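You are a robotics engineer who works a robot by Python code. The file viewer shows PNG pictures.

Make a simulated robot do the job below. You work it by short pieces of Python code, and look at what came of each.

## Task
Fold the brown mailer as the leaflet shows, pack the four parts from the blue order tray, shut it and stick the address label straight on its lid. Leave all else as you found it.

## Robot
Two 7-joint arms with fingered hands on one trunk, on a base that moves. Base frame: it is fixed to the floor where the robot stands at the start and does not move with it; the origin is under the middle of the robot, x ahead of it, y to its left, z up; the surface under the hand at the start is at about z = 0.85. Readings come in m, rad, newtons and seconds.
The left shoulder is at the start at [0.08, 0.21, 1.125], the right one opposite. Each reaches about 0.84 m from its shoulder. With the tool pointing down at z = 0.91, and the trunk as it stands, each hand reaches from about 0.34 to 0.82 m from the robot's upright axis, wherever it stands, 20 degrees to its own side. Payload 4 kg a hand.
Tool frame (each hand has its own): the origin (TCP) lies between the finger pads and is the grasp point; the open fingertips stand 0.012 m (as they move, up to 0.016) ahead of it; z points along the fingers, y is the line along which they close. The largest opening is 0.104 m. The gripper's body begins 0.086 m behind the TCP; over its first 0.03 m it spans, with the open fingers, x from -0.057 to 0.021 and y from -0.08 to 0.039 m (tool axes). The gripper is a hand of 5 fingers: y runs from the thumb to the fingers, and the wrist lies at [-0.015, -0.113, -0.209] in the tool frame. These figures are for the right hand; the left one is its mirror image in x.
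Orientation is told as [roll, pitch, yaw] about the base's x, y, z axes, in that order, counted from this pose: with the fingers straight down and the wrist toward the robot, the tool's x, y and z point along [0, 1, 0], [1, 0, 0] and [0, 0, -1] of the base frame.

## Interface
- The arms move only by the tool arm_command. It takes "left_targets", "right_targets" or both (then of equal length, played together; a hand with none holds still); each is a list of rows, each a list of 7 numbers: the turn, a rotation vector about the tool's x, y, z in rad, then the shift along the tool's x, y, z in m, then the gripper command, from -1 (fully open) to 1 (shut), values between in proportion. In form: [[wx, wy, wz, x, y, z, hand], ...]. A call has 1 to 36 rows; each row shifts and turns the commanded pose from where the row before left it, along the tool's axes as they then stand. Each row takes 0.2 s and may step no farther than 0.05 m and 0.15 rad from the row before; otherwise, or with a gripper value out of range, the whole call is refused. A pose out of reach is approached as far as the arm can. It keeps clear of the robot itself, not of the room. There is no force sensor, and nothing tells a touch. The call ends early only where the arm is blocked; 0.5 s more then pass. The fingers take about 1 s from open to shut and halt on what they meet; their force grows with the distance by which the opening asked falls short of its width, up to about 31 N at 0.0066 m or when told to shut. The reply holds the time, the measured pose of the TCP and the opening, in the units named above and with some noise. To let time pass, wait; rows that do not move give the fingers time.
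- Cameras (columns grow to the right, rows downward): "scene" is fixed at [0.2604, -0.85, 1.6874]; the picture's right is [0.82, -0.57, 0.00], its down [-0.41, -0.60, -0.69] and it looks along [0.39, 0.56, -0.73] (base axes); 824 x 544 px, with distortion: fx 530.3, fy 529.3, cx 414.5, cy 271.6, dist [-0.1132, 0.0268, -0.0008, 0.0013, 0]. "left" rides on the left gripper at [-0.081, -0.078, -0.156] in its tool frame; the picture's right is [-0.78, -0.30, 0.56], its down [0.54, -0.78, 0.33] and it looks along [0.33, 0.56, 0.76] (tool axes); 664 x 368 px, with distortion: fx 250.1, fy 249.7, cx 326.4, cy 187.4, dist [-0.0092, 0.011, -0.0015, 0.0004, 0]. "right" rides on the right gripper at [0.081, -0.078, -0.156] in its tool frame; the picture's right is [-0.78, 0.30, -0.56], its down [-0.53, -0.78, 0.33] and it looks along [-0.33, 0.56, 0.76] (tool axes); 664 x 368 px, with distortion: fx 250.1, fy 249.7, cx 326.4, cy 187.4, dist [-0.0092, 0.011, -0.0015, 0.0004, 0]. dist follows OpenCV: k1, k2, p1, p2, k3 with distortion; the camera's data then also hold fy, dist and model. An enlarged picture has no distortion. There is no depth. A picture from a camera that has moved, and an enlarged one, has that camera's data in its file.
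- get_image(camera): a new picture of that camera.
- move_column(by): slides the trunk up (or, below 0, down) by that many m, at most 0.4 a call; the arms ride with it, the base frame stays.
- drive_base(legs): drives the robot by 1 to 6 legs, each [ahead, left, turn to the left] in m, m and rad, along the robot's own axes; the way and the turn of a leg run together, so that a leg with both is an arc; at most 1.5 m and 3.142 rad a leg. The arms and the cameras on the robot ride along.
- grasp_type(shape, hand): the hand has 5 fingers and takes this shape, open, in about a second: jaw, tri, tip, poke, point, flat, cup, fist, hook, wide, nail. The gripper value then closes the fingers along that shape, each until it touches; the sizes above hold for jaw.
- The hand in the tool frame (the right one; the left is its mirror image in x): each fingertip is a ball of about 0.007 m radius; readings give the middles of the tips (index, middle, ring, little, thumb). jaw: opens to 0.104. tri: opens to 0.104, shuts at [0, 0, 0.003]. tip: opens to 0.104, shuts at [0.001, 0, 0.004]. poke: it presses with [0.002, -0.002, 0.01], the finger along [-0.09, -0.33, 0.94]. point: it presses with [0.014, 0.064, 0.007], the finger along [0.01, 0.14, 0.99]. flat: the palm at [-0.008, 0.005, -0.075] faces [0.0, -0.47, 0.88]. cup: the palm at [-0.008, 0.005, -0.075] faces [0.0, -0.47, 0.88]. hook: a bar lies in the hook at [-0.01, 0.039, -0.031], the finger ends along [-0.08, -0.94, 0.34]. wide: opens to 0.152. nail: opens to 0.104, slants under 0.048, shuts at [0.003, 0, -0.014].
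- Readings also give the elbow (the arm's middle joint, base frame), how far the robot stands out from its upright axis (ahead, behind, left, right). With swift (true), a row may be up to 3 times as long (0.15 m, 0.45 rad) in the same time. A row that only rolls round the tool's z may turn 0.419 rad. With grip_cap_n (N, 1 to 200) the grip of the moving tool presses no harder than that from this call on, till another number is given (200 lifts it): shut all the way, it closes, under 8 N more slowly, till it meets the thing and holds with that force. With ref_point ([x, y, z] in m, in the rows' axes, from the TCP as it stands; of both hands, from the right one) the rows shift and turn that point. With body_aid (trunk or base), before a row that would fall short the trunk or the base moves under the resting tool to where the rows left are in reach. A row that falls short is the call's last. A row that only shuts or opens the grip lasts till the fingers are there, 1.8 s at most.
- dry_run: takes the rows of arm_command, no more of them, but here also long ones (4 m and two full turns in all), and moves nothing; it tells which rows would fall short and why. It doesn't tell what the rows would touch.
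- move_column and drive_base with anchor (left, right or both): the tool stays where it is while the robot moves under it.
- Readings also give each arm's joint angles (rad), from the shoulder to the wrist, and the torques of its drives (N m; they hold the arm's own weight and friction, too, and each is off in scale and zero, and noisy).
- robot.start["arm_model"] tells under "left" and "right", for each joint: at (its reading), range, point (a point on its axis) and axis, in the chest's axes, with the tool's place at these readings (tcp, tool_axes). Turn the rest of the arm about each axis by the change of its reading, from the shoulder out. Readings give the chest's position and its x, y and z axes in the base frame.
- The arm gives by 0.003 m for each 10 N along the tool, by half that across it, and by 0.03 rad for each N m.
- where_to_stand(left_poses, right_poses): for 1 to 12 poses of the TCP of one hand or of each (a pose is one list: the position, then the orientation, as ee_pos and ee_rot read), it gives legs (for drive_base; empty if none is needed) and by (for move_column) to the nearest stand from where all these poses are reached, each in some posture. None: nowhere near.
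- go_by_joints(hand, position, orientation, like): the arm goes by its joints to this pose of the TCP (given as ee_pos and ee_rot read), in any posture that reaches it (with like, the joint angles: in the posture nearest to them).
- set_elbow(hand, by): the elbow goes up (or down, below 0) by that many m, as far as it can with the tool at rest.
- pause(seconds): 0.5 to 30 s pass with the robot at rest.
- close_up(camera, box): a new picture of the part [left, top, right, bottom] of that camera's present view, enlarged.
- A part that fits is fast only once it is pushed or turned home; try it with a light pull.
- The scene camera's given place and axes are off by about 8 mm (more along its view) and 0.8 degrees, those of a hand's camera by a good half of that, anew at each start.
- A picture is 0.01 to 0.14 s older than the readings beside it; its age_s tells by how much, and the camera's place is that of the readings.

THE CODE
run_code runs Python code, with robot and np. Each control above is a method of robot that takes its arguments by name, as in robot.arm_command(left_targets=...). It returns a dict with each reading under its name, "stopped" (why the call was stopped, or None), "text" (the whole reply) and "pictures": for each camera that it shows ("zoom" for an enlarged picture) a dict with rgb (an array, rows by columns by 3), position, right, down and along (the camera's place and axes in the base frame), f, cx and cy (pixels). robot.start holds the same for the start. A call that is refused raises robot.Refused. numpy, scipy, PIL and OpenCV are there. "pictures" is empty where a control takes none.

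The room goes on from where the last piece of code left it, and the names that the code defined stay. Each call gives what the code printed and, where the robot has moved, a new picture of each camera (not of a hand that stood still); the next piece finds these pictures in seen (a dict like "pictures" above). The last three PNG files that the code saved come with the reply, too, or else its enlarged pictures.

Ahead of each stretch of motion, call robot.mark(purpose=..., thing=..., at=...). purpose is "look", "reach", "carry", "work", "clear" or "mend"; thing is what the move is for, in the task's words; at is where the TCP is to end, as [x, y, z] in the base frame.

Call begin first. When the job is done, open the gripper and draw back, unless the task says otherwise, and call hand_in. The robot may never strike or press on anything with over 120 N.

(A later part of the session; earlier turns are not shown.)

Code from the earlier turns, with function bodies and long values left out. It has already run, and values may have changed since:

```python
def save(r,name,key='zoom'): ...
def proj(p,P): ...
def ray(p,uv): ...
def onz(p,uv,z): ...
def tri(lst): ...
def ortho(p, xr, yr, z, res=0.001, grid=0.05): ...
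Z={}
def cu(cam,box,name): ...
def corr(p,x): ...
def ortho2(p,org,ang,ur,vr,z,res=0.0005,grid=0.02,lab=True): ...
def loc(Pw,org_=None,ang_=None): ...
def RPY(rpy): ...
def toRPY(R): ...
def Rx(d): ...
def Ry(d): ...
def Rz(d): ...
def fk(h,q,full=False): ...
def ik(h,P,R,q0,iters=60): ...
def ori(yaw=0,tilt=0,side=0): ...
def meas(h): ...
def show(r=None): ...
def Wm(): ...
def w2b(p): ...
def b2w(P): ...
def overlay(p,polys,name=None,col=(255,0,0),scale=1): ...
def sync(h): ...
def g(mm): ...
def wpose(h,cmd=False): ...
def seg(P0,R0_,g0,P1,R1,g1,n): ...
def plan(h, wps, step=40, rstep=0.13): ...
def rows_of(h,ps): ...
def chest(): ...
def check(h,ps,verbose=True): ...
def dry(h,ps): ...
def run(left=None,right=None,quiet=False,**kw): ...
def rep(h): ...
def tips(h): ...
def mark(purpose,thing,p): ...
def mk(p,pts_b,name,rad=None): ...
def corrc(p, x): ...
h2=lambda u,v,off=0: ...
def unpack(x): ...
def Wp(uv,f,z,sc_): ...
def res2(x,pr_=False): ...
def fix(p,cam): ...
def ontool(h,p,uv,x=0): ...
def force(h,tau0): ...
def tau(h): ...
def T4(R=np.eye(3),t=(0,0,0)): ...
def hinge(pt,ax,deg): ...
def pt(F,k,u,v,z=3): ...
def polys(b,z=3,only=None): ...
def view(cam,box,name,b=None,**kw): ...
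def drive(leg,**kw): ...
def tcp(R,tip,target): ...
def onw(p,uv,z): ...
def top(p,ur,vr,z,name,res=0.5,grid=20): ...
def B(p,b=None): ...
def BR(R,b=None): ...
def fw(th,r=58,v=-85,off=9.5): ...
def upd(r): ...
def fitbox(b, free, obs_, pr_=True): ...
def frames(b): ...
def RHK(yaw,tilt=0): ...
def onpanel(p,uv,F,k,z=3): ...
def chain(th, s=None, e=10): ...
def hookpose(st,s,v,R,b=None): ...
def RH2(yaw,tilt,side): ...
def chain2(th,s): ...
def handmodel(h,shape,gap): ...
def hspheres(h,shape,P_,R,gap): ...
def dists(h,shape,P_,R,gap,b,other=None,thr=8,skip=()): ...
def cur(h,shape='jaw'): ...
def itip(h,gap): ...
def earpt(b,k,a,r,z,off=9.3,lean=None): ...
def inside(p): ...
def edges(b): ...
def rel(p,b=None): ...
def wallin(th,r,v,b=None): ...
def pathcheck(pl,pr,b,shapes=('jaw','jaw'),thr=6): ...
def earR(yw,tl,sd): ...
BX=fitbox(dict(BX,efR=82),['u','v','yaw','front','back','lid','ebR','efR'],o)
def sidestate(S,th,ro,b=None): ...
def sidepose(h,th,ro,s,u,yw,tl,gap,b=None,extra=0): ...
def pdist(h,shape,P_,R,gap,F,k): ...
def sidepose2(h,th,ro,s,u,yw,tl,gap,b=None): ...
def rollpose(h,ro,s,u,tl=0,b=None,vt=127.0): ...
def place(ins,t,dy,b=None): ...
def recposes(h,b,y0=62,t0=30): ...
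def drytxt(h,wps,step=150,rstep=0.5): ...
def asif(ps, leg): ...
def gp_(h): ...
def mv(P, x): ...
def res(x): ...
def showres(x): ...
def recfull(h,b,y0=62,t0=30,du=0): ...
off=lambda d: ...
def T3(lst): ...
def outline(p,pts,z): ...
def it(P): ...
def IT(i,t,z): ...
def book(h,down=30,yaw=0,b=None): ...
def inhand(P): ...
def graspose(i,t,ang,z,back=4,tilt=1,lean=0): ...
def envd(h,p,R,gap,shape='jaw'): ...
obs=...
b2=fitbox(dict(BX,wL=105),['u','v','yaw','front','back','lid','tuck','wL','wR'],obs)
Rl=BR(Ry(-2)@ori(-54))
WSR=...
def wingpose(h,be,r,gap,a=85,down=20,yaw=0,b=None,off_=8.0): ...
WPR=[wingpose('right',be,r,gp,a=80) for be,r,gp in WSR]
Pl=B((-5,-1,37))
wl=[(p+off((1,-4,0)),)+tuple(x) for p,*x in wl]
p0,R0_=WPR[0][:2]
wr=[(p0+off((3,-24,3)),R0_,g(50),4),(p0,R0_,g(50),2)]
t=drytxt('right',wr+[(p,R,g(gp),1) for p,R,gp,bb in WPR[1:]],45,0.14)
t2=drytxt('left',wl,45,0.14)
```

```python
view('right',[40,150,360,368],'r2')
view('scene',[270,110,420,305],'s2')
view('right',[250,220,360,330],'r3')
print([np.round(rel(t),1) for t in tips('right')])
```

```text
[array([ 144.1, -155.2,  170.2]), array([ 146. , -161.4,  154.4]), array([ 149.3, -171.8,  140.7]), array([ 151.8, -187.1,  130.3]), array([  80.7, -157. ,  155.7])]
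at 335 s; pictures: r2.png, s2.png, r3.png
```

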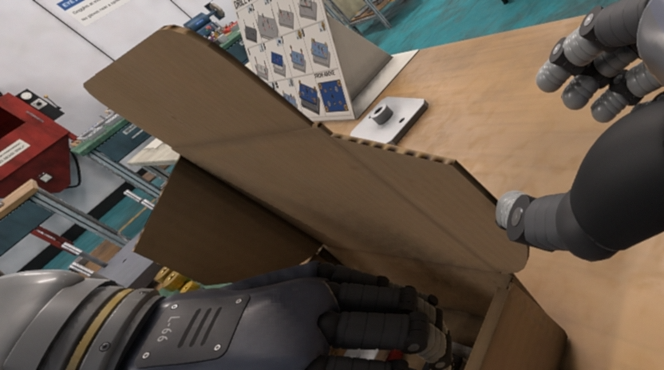

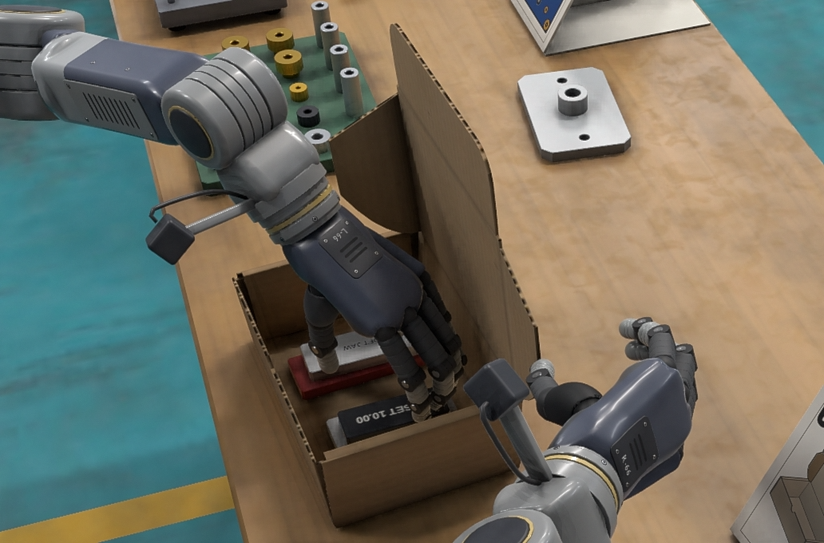

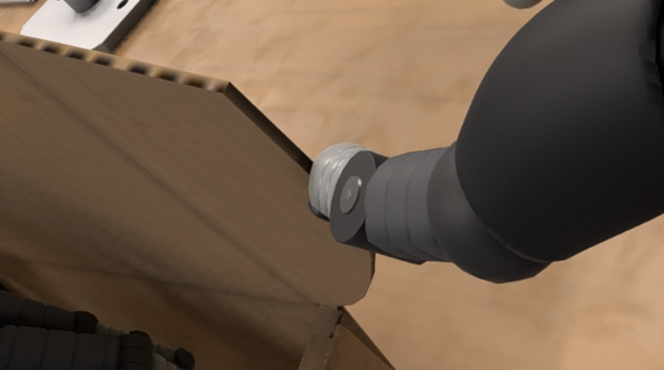

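```python
obs=[(Z['r2'],(135,251),'wL',(261,166.7,3)),(Z['r2'],(181,156),'wL',(284,105,3)),(Z['r2'],(455,162),'wR',(261,-166.7,1.5)),(Z['r2'],(315,124),'tuck',(290,-100.5,1.5)),(Z['r2'],(566,335),'sR',(75,-116.5,0)),(Z['r2'],(513,275),'sR',(75.3,-187.8,0)),(Z['r2'],(324,247),'back',(146,112.5,3)),
(Z['s2'],(338,527),'sR',(-75,-116.5,0)),(Z['s2'],(324,462),'sR',(-75.3,-187.8,0)),(Z['s2'],(316,462),'front',(-145.3,-112.5,1.5)),(Z['s2'],(240,273),'sL',(-75.3,187.8,0)),(Z['s2'],(234,278),'front',(-145.3,112.5,1.5)),(Z['s2'],(331,140),'wL',(261,166.7,1.5)),(Z['s2'],(394,24),'tuck',(355,85,1.5)),(Z['s2'],(536,326),'wR',(261,-166.7,1.5)),(Z['s2'],(499,238),'tuck',(290,-100.5,1.5)),
(Z['l2'],(443,52),'sR',(-75.3,-187.8,0)),(Z['l2'],(451,55),'front',(-145.3,-112.5,1.5)),(Z['l2'],(261,125),'back',(146,-112.5,3))]
b2=fitbox(dict(BX,lid=0),['u','v','yaw','front','back','lid','tuck','wL','wR'],obs)
print([np.round(rel(t,b2),1) for t in tips('right')][-1],[np.round(rel(t,b2),1) for t in tips('left')])
print(dists('left','jaw',*wpose('left'),82,b2,thr=25),dists('right','jaw',*wpose('right'),50,b2,thr=25))
view('right',[40,150,360,368],'r3',b2)
print('blk',[np.round(rel(onw(Z['l2'],q,25),b2))[:2] for q in ((409,201),(404,246),(314,236))])
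```

```text
{'u': -115.6, 'v': -46.3, 'yaw': 13.3, 'front': 85.1, 'back': 85.7, 'lid': 6.9, 'tuck': -0.8, 'wL': 91.8, 'wR': 2.2} res [0.2 3.2 3.4 2.4 4.6 3.5 3.2 3.3 3.8 4.  3.8 2.2 4.5 0.2 4.8 4.1 4.7 5.5
 1.1]
[  71.4 -176.   155.7] [array([ 13.4, -60.9,  32.1]), array([ 27.2, -51.8,  33.9]), array([ 40.2, -42.5,  38. ]), array([ 53.5, -34.7,  53.4]), array([-35.4,  24.7,  32.9])]
{'base': ('thumb_tip', 22), 'back': ('little_tip', 17), 'lid': ('little', 20)} {'wR': ('thumb_tip', 2)}
blk [array([-45., -53.]), array([-45., -22.]), array([ 35., -25.])]
at 335 s; pictures: r3.png
```

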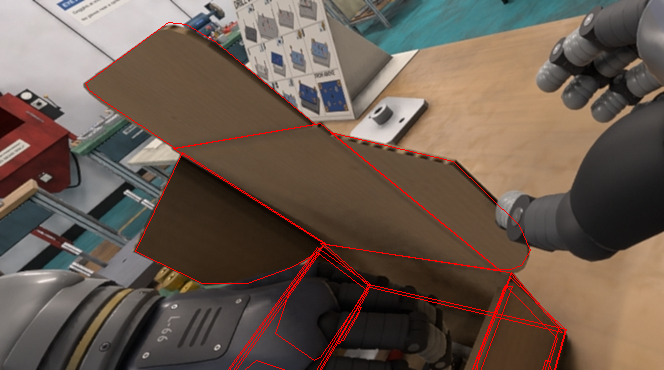

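```python
BX.update({k:b2[k] for k in ('u','v','yaw','front','back','lid','tuck','wL','wR')}); BX['wR']=0
Rl=BR(Ry(-2)@ori(-54)); Pl=B((-3,1,37))
print(dists('left','jaw',Pl,Rl,82,dict(BX,wR=160),thr=22))
pc,Rc=wpose('left',True)
wl=[(pc+[0,0,14],Rc,g(82),1),(B((-3,1,44)),Rl,g(82),1),(B((-3,1,36)),Rl,g(82),1),(B((-3,1,30)),Rl,g(82),1),(B((-3,1,30)),Rl,g(82),1)]
WSR[0]=(-12,54,50)
WPR=[wingpose('right',be,r,gp,a=80) for be,r,gp in WSR]
p0,R0_=WPR[0][:2]; pc,Rc=wpose('right',True); print(np.round(rel(pc)),np.round(rel(p0)))
wr=[(pc+off((8,-7,0)),Rc,g(50),1),(p0+off((2,-22,0)),R0_,g(50),2),(p0,R0_,g(50),2)]
mark('mend','mailer lid right wing',p0)
run(plan('left',wl,step=45),plan('right',wr))
print([np.round(rel(t),1) for t in tips('left')])
view('right',[40,150,360,368],'r2',BX)
view('left',[150,0,480,340],'l2')
```

```text
{'back': ('little_tip', 11), 'lid': ('little', 14), 'wL': ('flange', 18)}
[ 105. -180.  161.] [ 130. -158.  156.]
left at [-118.4  -47.4   36.6] err [ 0.4 -1.3  6.6] rot err [0.  0.4 0.1] gap 81.6 q [ 0.44  1.2  -1.27  1.54  1.05 -1.18  0.14]
right at [  46.2 -170.9  156.5] err [-0.6 -0.5  0.6] rot err [ 0.1 -0.3 -0. ] gap 50.1 q [ 0.64  1.18 -0.96  0.87  2.04 -1.    0.11]
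[array([ 21.3, -42.9,  32.7]), array([ 34.6, -33. ,  34.4]), array([ 47.1, -22.9,  38.5]), array([ 60. , -14.3,  53.8]), array([-32.2,  39.8,  33.3])]
at 337 s; pictures: scene, right, left, r2.png, l2.png
```

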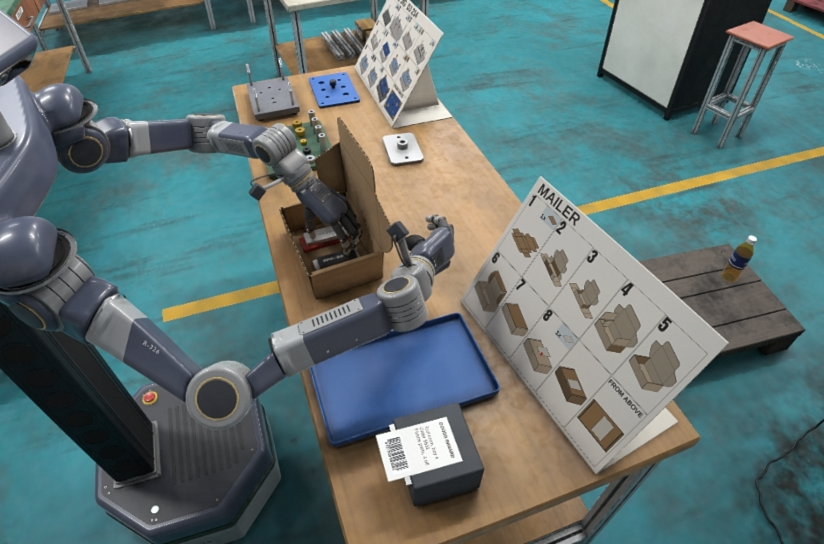

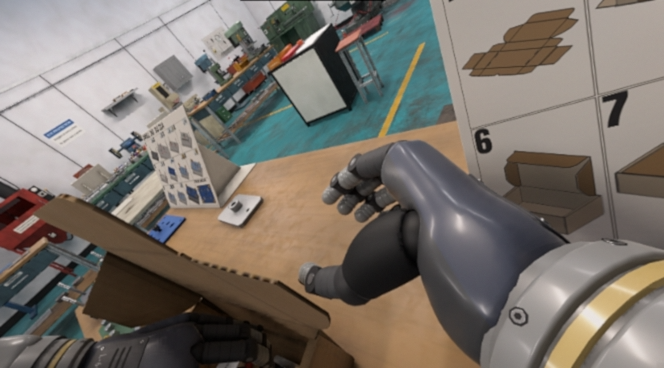

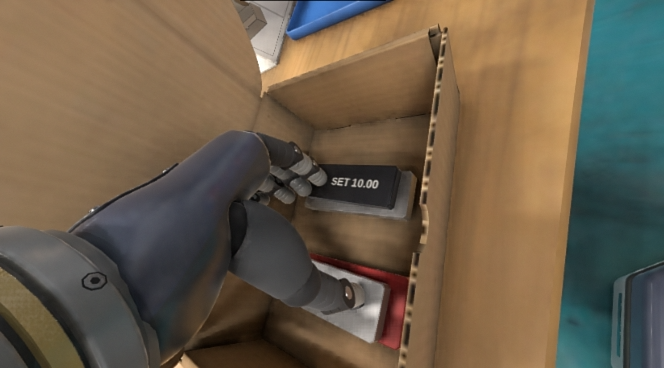

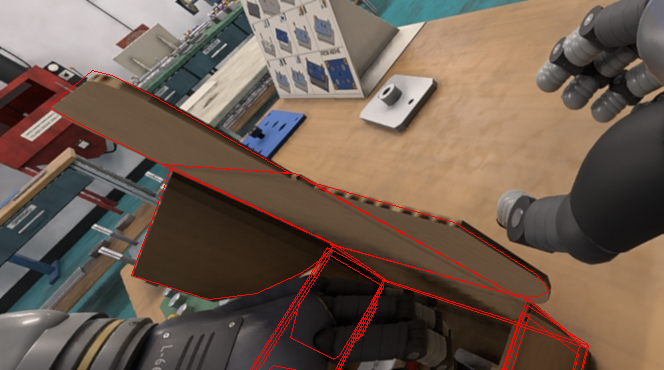

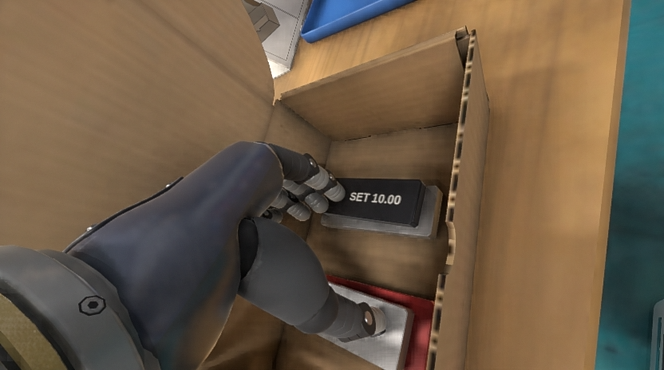

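```python
wr=[(p,R,g(gp),1) for p,R,gp,bb in WPR[1:7]]
mark('work','mailer lid right wing',wr[-1][0])
run(None,plan('right',wr))
view('right',[40,100,460,368],'r2',WPR[6][3])
view('left',[0,0,480,368],'l2',WPR[6][3])
rep('left')
```

```text
right at [ -33.6 -132.4  157. ] err [ 5.  -7.7  4.3] rot err [ 0.4 -0.3 -0.2] gap 48.4 q [ 0.83  1.05 -1.12  1.35  1.89 -0.82  0.38]
left at [-124.1  -45.9   35.4] err [-5.4  0.1  5.4] rot err [ 0.2 -0.4  0.4] gap 81.5 q [ 0.45  1.18 -1.28  1.57  1.03 -1.18  0.15]
at 338 s; pictures: scene, right, left, r2.png, l2.png
```

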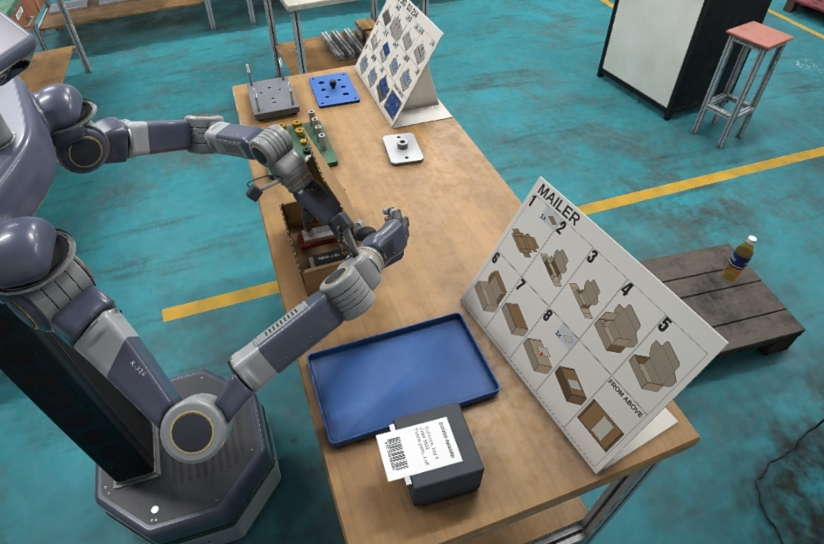

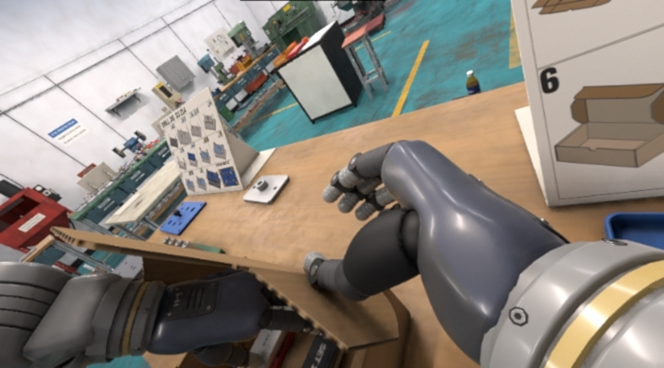

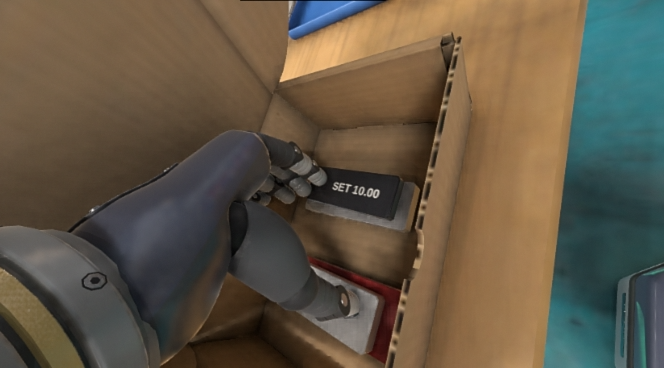

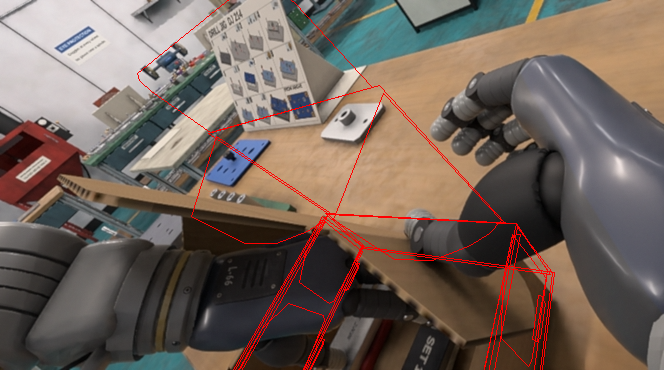

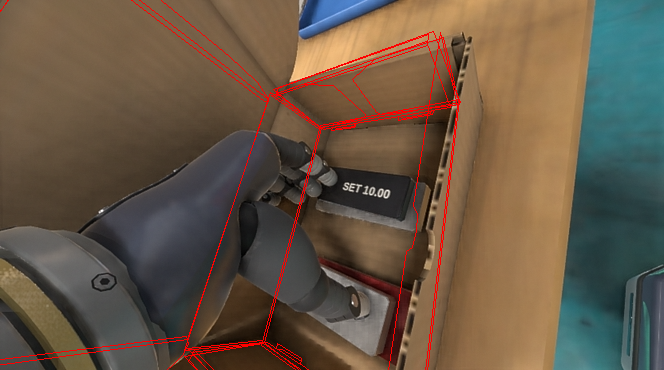

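```python
view('right',[40,200,420,368],'r2')
view('scene',[270,130,400,305],'s2')
view('left',[150,0,480,368],'l2')
print([np.round(rel(t),1) for t in tips('right')])
```

```text
[array([ 93.3, -96.7, 162.8]), array([  94.2, -102.7,  147.7]), array([  96.4, -112.8,  132.3]), array([  97.3, -128.8,  122.4]), array([  34.7, -101.3,  155. ])]
at 338 s; pictures: r2.png, s2.png, l2.png
```

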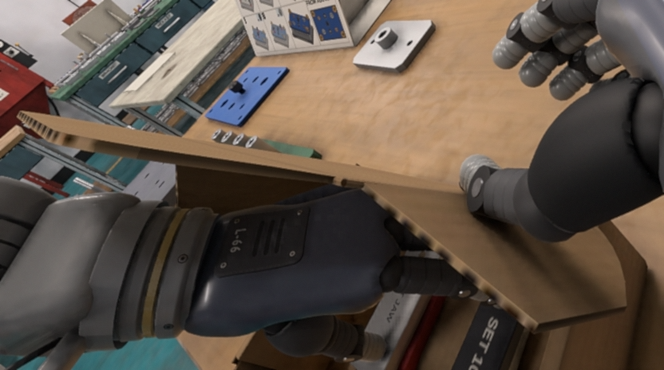

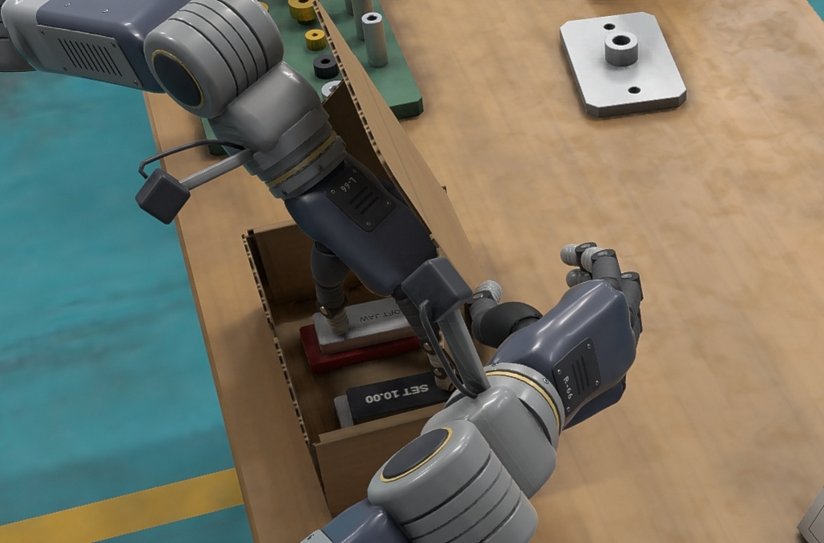

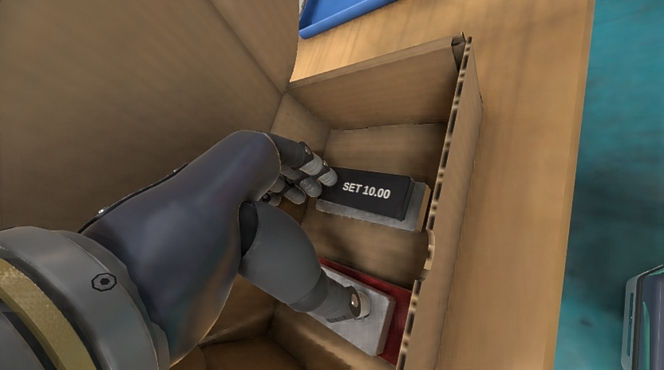

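```python
obs=[(Z['r2'],(535,329),'wR',(261,-166.7,1.5)),(Z['r2'],(626,308),'wR',(212,-166.7,1.5)),(Z['r2'],(366,187),'wR',(284,-105,1.5)),(Z['r2'],(340,182),'tuck',(290,-100.5,1.5)),(Z['r2'],(18,116),'tuck',(355,85,1.5)),(Z['r2'],(177,165),'wL',(284,105,3)),(Z['r2'],(646,263),'sR',(75,-116.5,0)),
(Z['s2'],(320,446),'sR',(-75.3,-187.8,0)),(Z['s2'],(311,446),'front',(-145.3,-112.5,1.5)),(Z['s2'],(250,230),'sL',(-75.3,187.8,0)),(Z['s2'],(243,235),'front',(-145.3,112.5,1.5)),(Z['s2'],(444,185),'sL',(75.3,187.8,0)),(Z['s2'],(317,5),'tuck',(355,85,1.5),(355,-85,1.5)),(Z['s2'],(400,178),'tuck',(355,-85,1.5)),
(Z['l2'],(462,33),'sR',(-75.3,-187.8,0)),(Z['l2'],(470,36),'front',(-145.3,-112.5,1.5)),(Z['l2'],(287,91),'back',(146,-112.5,3)),(Z['l2'],(331,127),'base',(72,-107,3)),(Z['l2'],(267,332),'base',(72,107,3))]
b2=fitbox(dict(BX,lid=35,wR=45),['u','v','yaw','front','back','lid','tuck','wR','pitch','roll'],obs)
print(dists('left','jaw',*wpose('left'),82,b2,thr=25),dists('right','jaw',*wpose('right'),50,b2,thr=25))
view('right',[40,200,420,368],'r3',b2)
view('scene',[270,130,400,305],'s3',b2)
```

```text
{'u': -124.2, 'v': -42.5, 'yaw': 10.2, 'front': 84.7, 'back': 90.5, 'lid': 25.7, 'tuck': -10.1, 'wR': 27.1, 'pitch': -1.7, 'roll': 0.1} res [ 8.3  2.3  2.3  3.7  7.2 15.6  3.4  3.9  3.6  6.5  5.6  4.9  4.7 22.
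  9.1  6.9  3.7  6.8  6.3]
{'base': ('thumb_tip', 20), 'back': ('little_tip', 5), 'lid': ('palm', -3), 'tuck': ('flange', 15), 'wL': ('flange', 11), 'bench': ('thumb_tip', 24)} {'lid': ('thumb_tip', -7), 'wR': ('thumb_tip', -6)}
at 338 s; pictures: r3.png, s3.png
```

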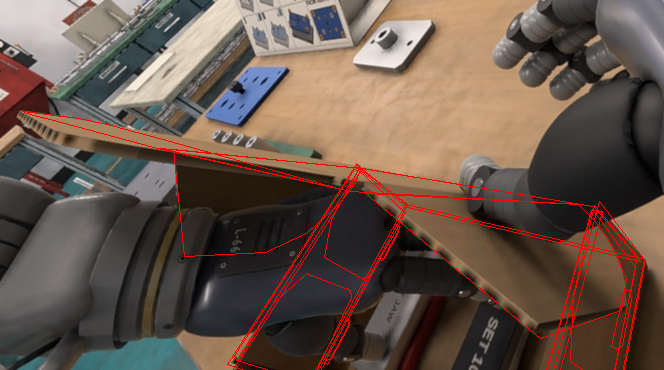

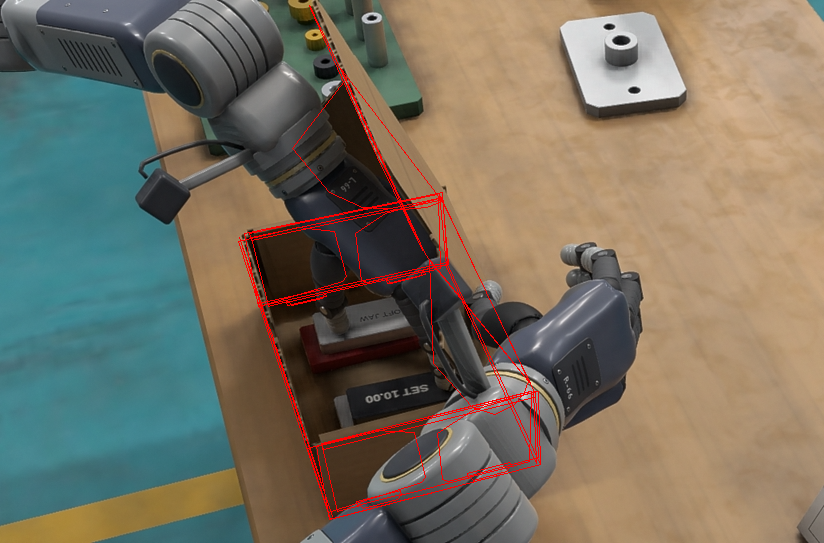

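```python
BX.update({k:b2[k] for k in ('u','v','yaw','front','back','lid','wR')}); BX['tuck']=-3
BX['u']+=2
def wp2(be,r,gap,lean,a=80,**k):
    return wingpose('right',be,r,gap,a=a,b=dict(BX,back=89.5,lid=lean+0.5),**k)
pc,Rc=wpose('right',True)
A=[wp2(8,12,50,19,off_=11),wp2(8,36,50,19,off_=11),wp2(14,54,50,21),wp2(35,54,50,23),wp2(55,51,50,22)]
print(np.round(rel(pc)))
for p,R,gp,bb in A: print(np.round(rel(p)),dists('right','jaw',p,R,gp,bb,other=cur('left'),thr=12))
wr=[(p,R,g(gp),1) for p,R,gp,bb in A]
print(drytxt('right',wr,45,0.14))
mark('mend','mailer lid right wing',wr[-1][0])
run(None,plan('right',wr,rstep=0.145))
rep('left')
view('right',[40,120,460,368],'r2',A[-1][3])
view('left',[0,0,480,368],'l2',A[-1][3])
```

```text
[ 68. -96. 153.]
[  90. -121.  163.] {'lid': ('thumb_tip', 8), 'wR': ('thumb', -6)}
[  86. -145.  162.] {'wR': ('thumb', -3)}
[  73. -162.  159.] {'wR': ('thumb', -1)}
[  52. -157.  151.] {'wR': ('thumb_tip', 0)}
[  41. -144.  146.] {'wR': ('thumb_tip', 0)}
right dry: every row is in reach
right at [ -58.6 -179.8  147.3] err [-1.7 -2.8  1.1] rot err [-0.  -0.2 -0.2] gap 48.9 q [ 0.98  0.77 -1.    1.48  1.9  -0.84 -0.06]
left at [-120.9  -48.8   36.9] err [-2.1 -2.8  6.9] rot err [0.4 0.5 0. ] gap 80.5 q [ 0.44  1.2  -1.27  1.54  1.06 -1.19  0.14]
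at 340 s; pictures: scene, right, left, r2.png, l2.png
```

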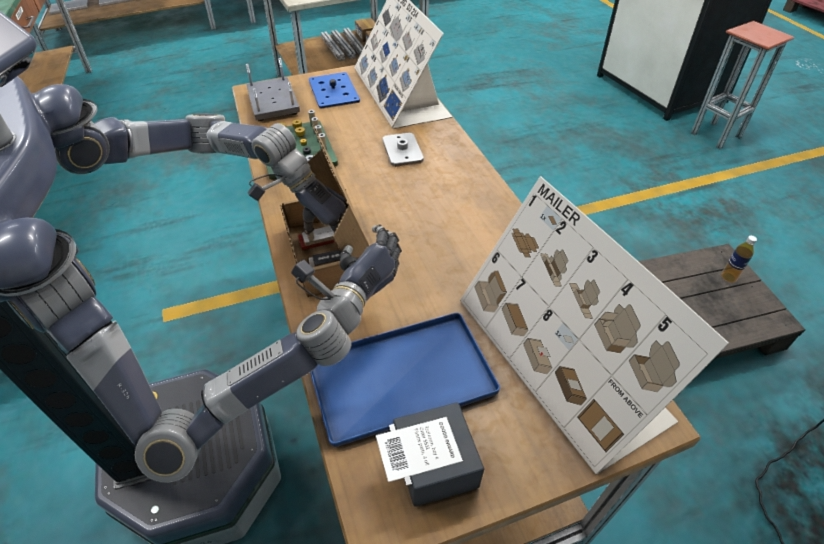

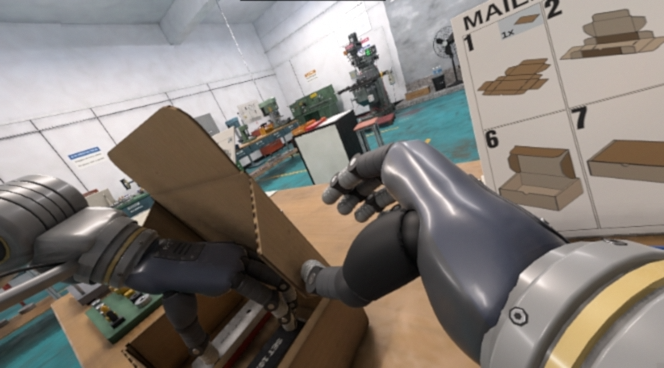

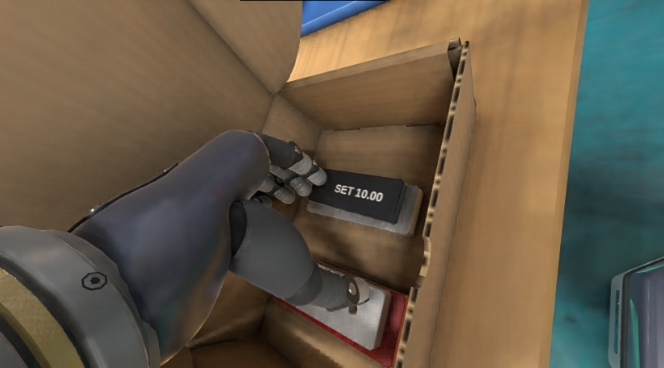

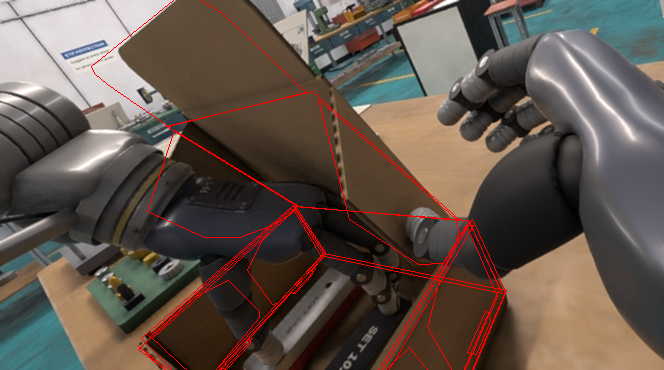

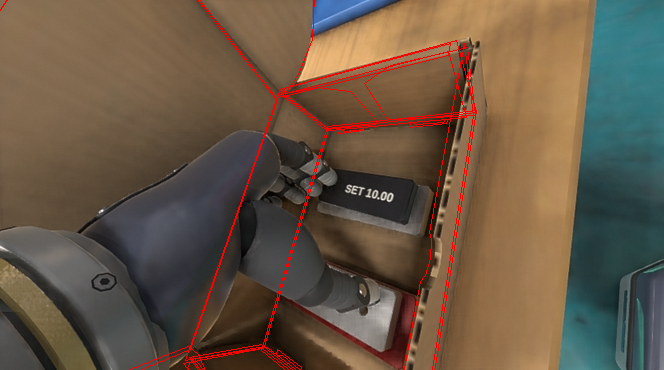

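```python
A=[wp2(75,48,48,17),wp2(95,47,48,13),wp2(113,48,47,9)]
for p,R,gp,bb in A: print(np.round(rel(p)),dists('right','jaw',p,R,gp,bb,other=cur('left'),thr=12))
wr=[(p,R,g(gp),1) for p,R,gp,bb in A]
mark('work','mailer lid right wing',wr[-1][0])
run(None,plan('right',wr,rstep=0.145))
rep('left')
view('right',[40,60,460,368],'r2',A[-1][3])
view('left',[0,0,480,368],'l2',A[-1][3])
```

```text
[  39. -128.  146.] {'wR': ('thumb_tip', 0)}
[  40. -112.  148.] {'lid': ('index_tip', 5), 'wR': ('thumb_tip', 0)}
[ 45. -96. 150.] {'lid': ('index_tip', 4), 'wR': ('thumb_tip', 0)}
right at [ -63.  -130.2  150.2] err [-1.8 -1.3  0.1] rot err [ 0.5 -0.1  0.2] gap 47.0 q [ 0.93  0.92 -1.15  1.54  1.76 -0.72  0.39]
left at [-122.1  -48.9   36.1] err [-3.3 -2.8  6.1] rot err [0.3 0.5 0.3] gap 81.6 q [ 0.44  1.2  -1.27  1.54  1.06 -1.19  0.14]
at 341 s; pictures: scene, right, r2.png, l2.png
```

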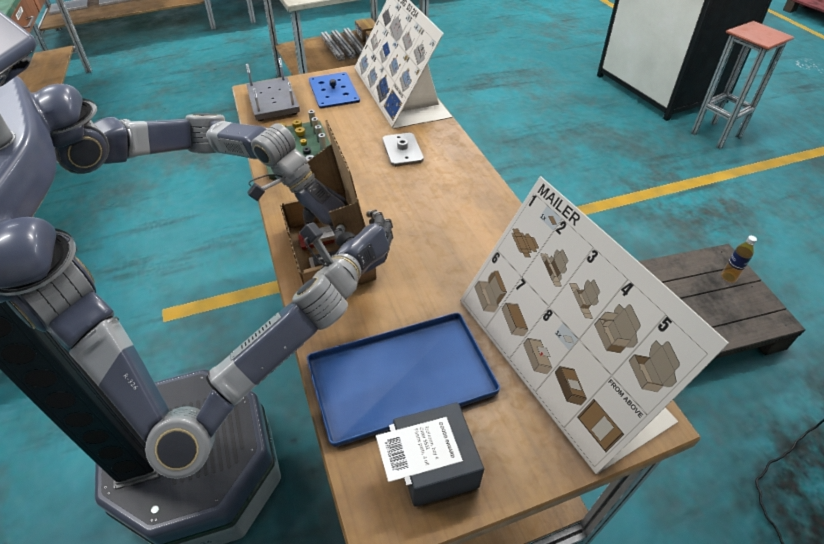

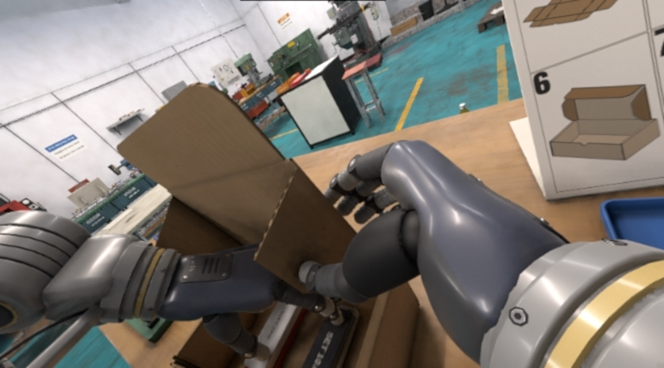

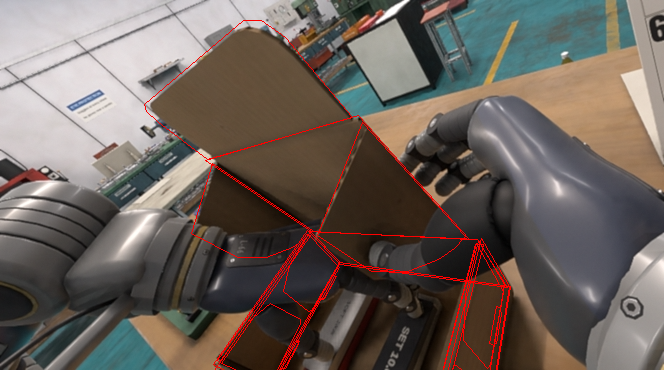

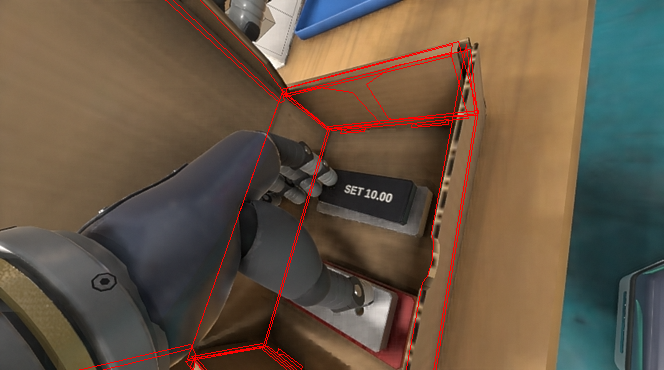

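```python
A=[wp2(129,49,41,6),wp2(143,50,31,4),wp2(152,50,22,3),wp2(152,50,22,3)]
for p,R,gp,bb in A: print(np.round(rel(p)),dists('right','jaw',p,R,gp,bb,other=cur('left'),thr=12),dists('left','jaw',*wpose('left'),82,bb,thr=25).get('wR'))
wr=[(p,R,g(gp),1) for p,R,gp,bb in A]
run(None,plan('right',wr,rstep=0.145))
view('right',[100,80,420,368],'r2')
view('left',[150,0,330,130],'l2')
view('scene',[300,110,400,280],'s2')
```

```text
[ 50. -82. 152.] {'lid': ('middle_tip', 2), 'wR': ('thumb_tip', 0)} None
[ 54. -71. 153.] {'lid': ('index_tip', -2), 'wR': ('thumb_tip', 0)} None
[ 57. -66. 153.] {'lid': ('middle_tip', -5), 'wR': ('thumb_tip', 0)} None
[ 57. -66. 153.] {'lid': ('middle_tip', -5), 'wR': ('thumb_tip', 0)} None
right at [ -52.6 -101.7  154.5] err [ 1.8 -4.6  1.5] rot err [ 0.2 -0.2  0.2] gap 29.1 q [ 0.83  1.01 -1.18  1.5   1.7  -0.7   0.58]
at 343 s; pictures: scene, right, left, r2.png, l2.png, s2.png
```

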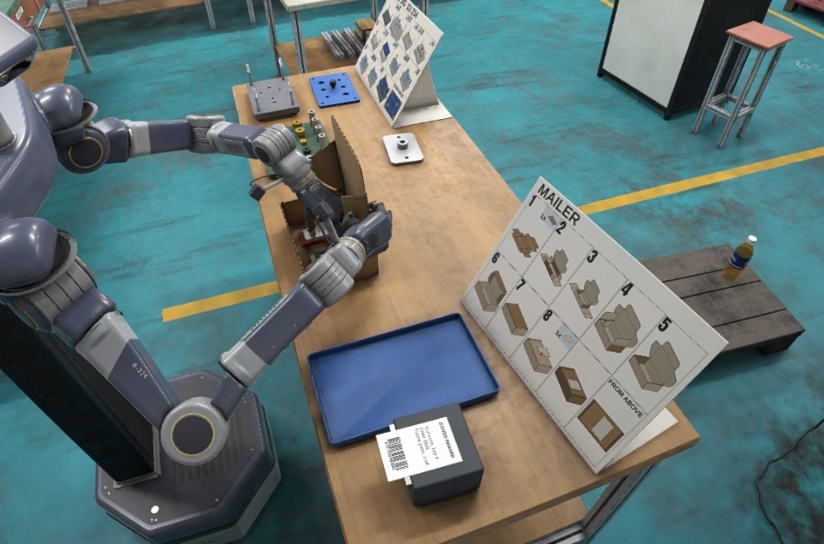

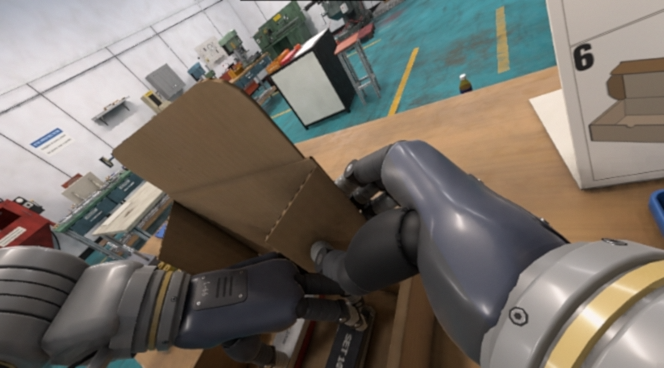

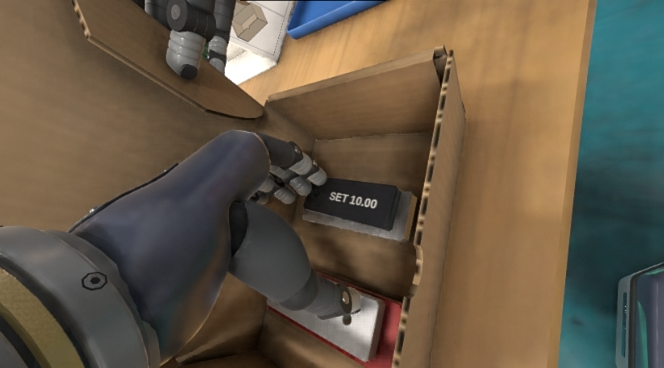

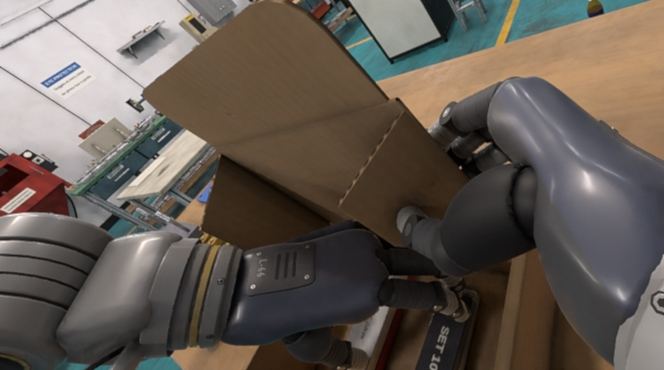

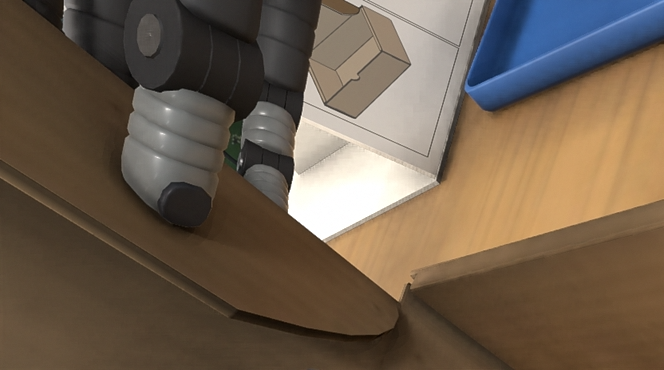

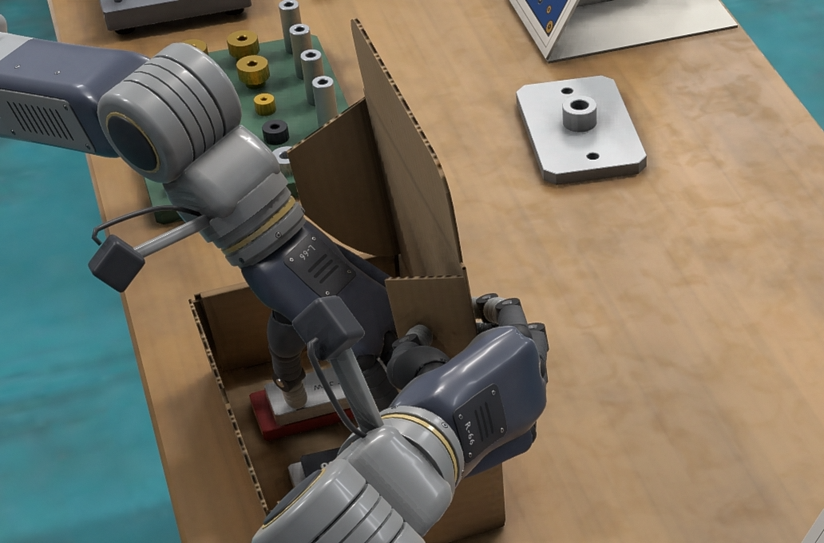

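```python
obs=[(Z['r2'],(338,206),'wR',(261,-166.7,0)),(Z['r2'],(405,110),'wR',(284,-105,0)),(Z['r2'],(392,99),'tuck',(290,-100.5,3)),(Z['r2'],(221,153),'wL',(284,105,3)),(Z['r2'],(201,229),'wL',(261,166.7,3)),(Z['r2'],(142,92),'tuck',(355,85,1.5)),
(Z['l2'],(232,315),'wR',(212,-166.7,1.5)),(Z['l2'],(409,285),'back',(146,-112.5,3)),
(Z['s2'],(385,279),'wR',(261,-166.7,1.5)),(Z['s2'],(463,277),'wR',(284,-105,1.5)),(Z['s2'],(290,149),'wL',(261,166.7,1.5)),(Z['s2'],(355,19),'tuck',(355,85,1.5)),(Z['s2'],(196,294),'sL',(-75.3,187.8,0)),(Z['s2'],(190,300),'front',(-145.3,112.5,1.5)),(Z['s2'],(506,523),'sR',(75,-116.5,0))]
view('left',[250,30,480,368],'l3')
b2=fitbox(dict(BX,lid=5,wR=140),['u','v','yaw','back','lid','tuck','wR','wL'],obs)
print([np.round(rel(t,b2),1) for t in tips('right')]); print([np.round(rel(t,b2),1) for t in tips('left')]); rep('left')
view('left',[0,0,664,368],'l4',b2)
```

```text
{'u': -117.6, 'v': -31.2, 'yaw': 10.1, 'back': 87.7, 'lid': 8.3, 'tuck': -0.2, 'wR': 138.5, 'wL': 85.5} res [0.3 3.8 4.  3.7 1.9 3.4 5.4 4.7 6.1 3.3 4.4 2.3 1.  0.9 6.2]
[array([ 72.3, -75.6, 160.5]), array([ 73.9, -81.2, 144.3]), array([ 75.2, -90. , 131.6]), array([  76.4, -106.4,  119.6]), array([ 37. , -80.2, 151.2])]
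[array([ 23.1, -55.9,  31.7]), array([ 35.3, -46. ,  33.8]), array([ 47.6, -34.6,  37.8]), array([ 60.9, -26.7,  53.9]), array([-33.1,  26.5,  32.4])]
left at [-118.5  -46.5   35.5] err [ 0.3 -0.5  5.5] rot err [ 0.3 -0.1  0.2] gap 80.4 q [ 0.44  1.19 -1.27  1.55  1.05 -1.18  0.14]
at 343 s; pictures: l3.png, l4.png
```

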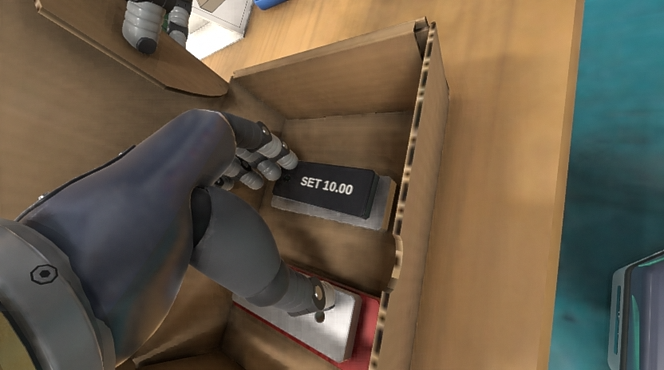

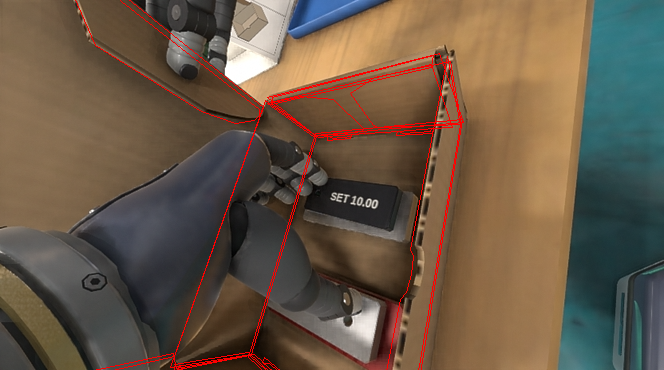

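```python
BX.update({k:b2[k] for k in ('u','v','yaw','back','lid','tuck')}); BX.update(wL=88,wR=138)
pc,Rc=wpose('right',True); pm=wpose('right')[0]
p1=pm+off((2.5,1.0,-1))
run(None,plan('right',[(p1,Rc,g(18),1),(p1+off((1.5,0,0)),Rc,g(13),2)]))
print([np.round(rel(t),1) for t in tips('right')])
view('right',[100,80,420,368],'r2')
view('left',[60,0,330,150],'l2')
view('scene',[300,110,400,280],'s2')
```

```text
right at [ -50.  -101.2  154.7] err [-1.1 -1.2  1.2] rot err [ 0.2 -0.2  0.4] gap 24.8 q [ 0.82  1.02 -1.16  1.48  1.72 -0.71  0.56]
[array([ 74.5, -74. , 160.7]), array([ 76.3, -81.6, 144.2]), array([ 77.2, -90.2, 129.7]), array([  76.4, -106. ,  119.2]), array([ 39.8, -80. , 154. ])]
at 344 s; pictures: scene, right, r2.png, l2.png, s2.png
```

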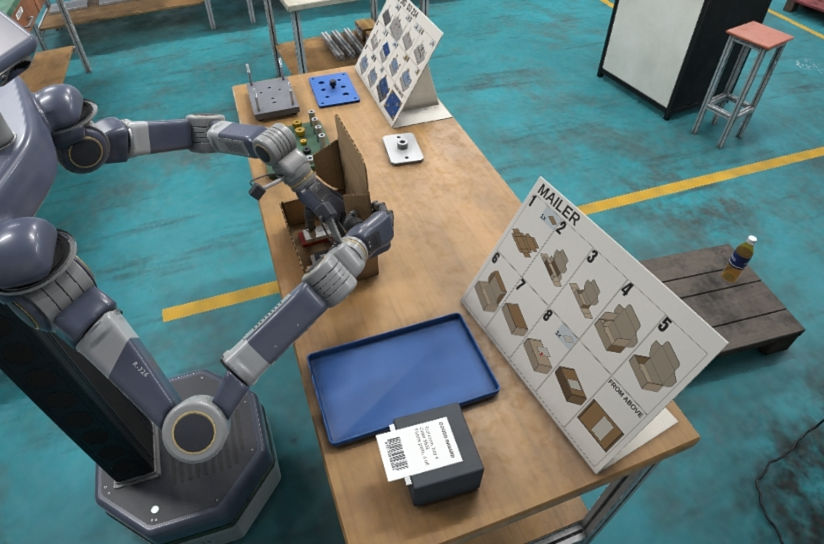

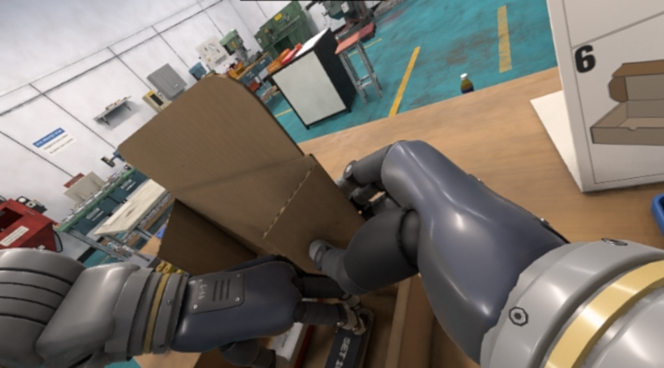

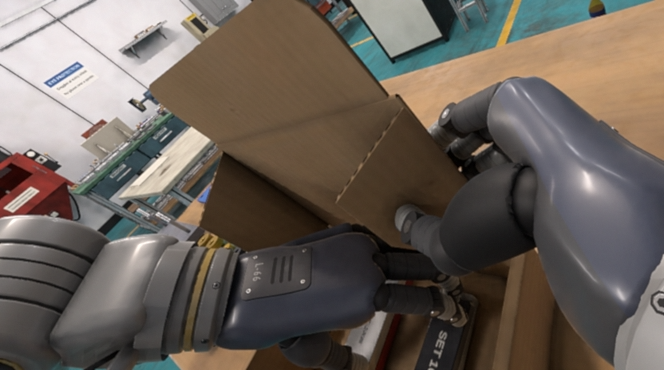

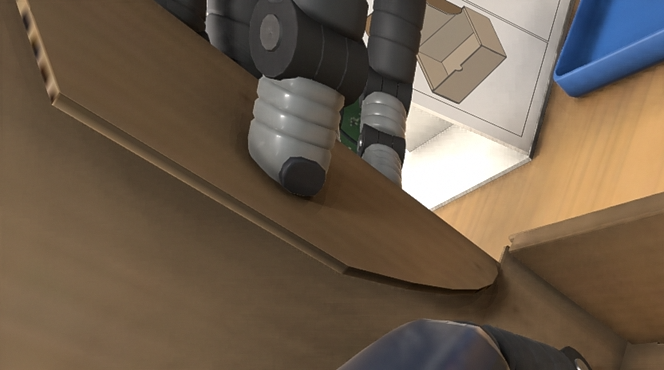

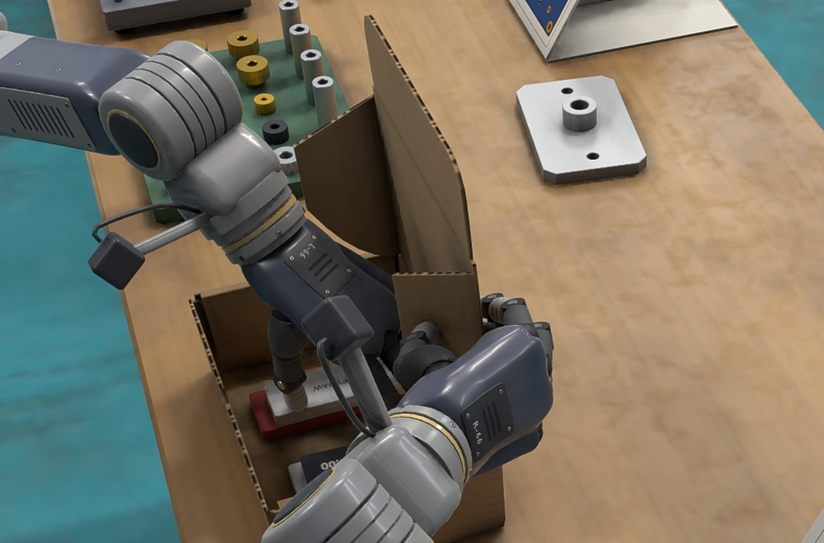

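```python
def tuckpinch(be,psi,tilt,v0=15,r=49,b=None,back=0):
    b=dict(b or BX); D=np.sqrt(144**2+r*r+2*144*r*np.cos(np.radians(be)))
    phi=psi+np.degrees(np.arcsin(r*np.sin(np.radians(be))/D))
    b['lid']=90-b['back']-phi; b['tuck']=be; F=frames(b)
    c=pt(F,'tuck',290+r,v0,1.5); R=BR(ori(0,tilt),b)
    return c-R@np.array([0,0,4.0+back]),R,b
TK=[(0,-7,25),(20,-10,33),(40,-9,42),(60,-6,52),(80,-3,62),(97,-1,70)]
bb0=dict(BX,wR=89,wL=89)
for k in TK:
    p,R,bb=tuckpinch(*k,b=bb0); print(k,np.round(rel(p)),round(bb['lid']),dists('right','jaw',p,R,3,bb,thr=15))
pc,Rc=wpose('right',True)
A=[wp2(135,40,42,5),wp2(113,48,56,5,off_=14),wp2(92,52,62,6,off_=22)]
p0,R0_,_=tuckpinch(*TK[0],b=bb0)
wr=[(pc+off((-6,-2,0)),Rc,g(30),1)]+[(p,R,g(gp),1) for p,R,gp,bb in A]+[(B((42,-175,175)),book('right',28,10),g(58),1),(B((5,-170,250)),BR(Rx(38)@ori(0,12)),g(52)),(B((5,-70,305)),BR(Rx(12)@ori(0,22)),g(48)),(p0+off((-14,-10,48)),R0_,g(46))]
for p,R,gg,*_ in wr[1:]: print('R',np.round(rel(p)),dists('right','jaw',p,R,(1-gg)*52,dict(bb0,lid=8),thr=18))
print(drytxt('right',wr+[(p0,R0_,g(40))]+[(tuckpinch(*k,b=bb0)[0],tuckpinch(*k,b=bb0)[1],1.0) for k in TK[1:]],70,0.3))
pl_,Rl_=wpose('left',True)
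wl=[(pl_,Rl_,g(82),4),(pl_+off((-2,0,22)),Rl_,g(80),1),(pl_+off((-14,8,62)),BR(Ry(-5)@ori(-52)),g(70),1),(B((-40,30,122)),BR(Ry(-5)@ori(-52)),g(50),1),(B((-50,130,125)),BR(Ry(-3)@ori(-60)),g(25)),(B((-10,200,115)),BR(ori(-70)),g(5)),(B((80,200,105)),BR(Ry(5)@ori(-80)),1.0)]
for p,R,gg,*_ in wl[1:]: print('L',np.round(rel(p)),dists('left','jaw',p,R,(1-gg)*52,dict(bb0,lid=8),thr=18))
print(drytxt('left',wl+[(B((98,110,90)),BR(Ry(8)@ori(-88)),1.0),(B((92,25,42)),BR(Ry(8)@ori(-90)),1.0)],70,0.3))
```

```text
(0, -7, 25) [ 52.  15. 268.] 9 {'tuck': ('little_tip', -2)}
(20, -10, 33) [ 42.  15. 264.] 7 {'tuck': ('index_tip', 0)}
(40, -9, 42) [ 46.  15. 258.] 1 {'tuck': ('index_tip', 0)}
(60, -6, 52) [ 56.  15. 248.] -6 {'tuck': ('index_tip', 0)}
(80, -3, 62) [ 65.  15. 235.] -12 {'tuck': ('middle_tip', 0)}
(97, -1, 70) [ 71.  15. 221.] -16 {'tuck': ('middle_tip', 0)}
R [ 61. -84. 153.] {'lid': ('middle_tip', 11), 'wR': ('thumb', -7)}
R [  52. -101.  152.] {'lid': ('middle_tip', 9), 'wR': ('thumb', -9)}
R [  51. -128.  152.] {'lid': ('index_tip', 18), 'wR': ('thumb_tip', 11)}
R [  42. -175.  175.] {}
R [   5. -170.  250.] {}
R [  5. -70. 305.] {}
R [ 38.   5. 316.] {}
right dry: right hand would fall short: row 18 (row 18: the arm would meet the other arm; short by 0.007 m and 0.052 rad; the last pose is in reach with the trunk moved by -0.05 m; with body_aid the robot looks for a place from which the rows are in reach)
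L [ -6. -14.  52.] {'back': ('little_tip', 13), 'lid': ('little', 12)}
L [-18.  -6.  92.] {}
L [-40.  30. 122.] {}
L [-50. 130. 125.] {'wL': ('ring', 2)}
L [-10. 200. 115.] {}
L [ 80. 200. 105.] {}
left dry: every row is in reach
at 344 s; pictures: scene
```

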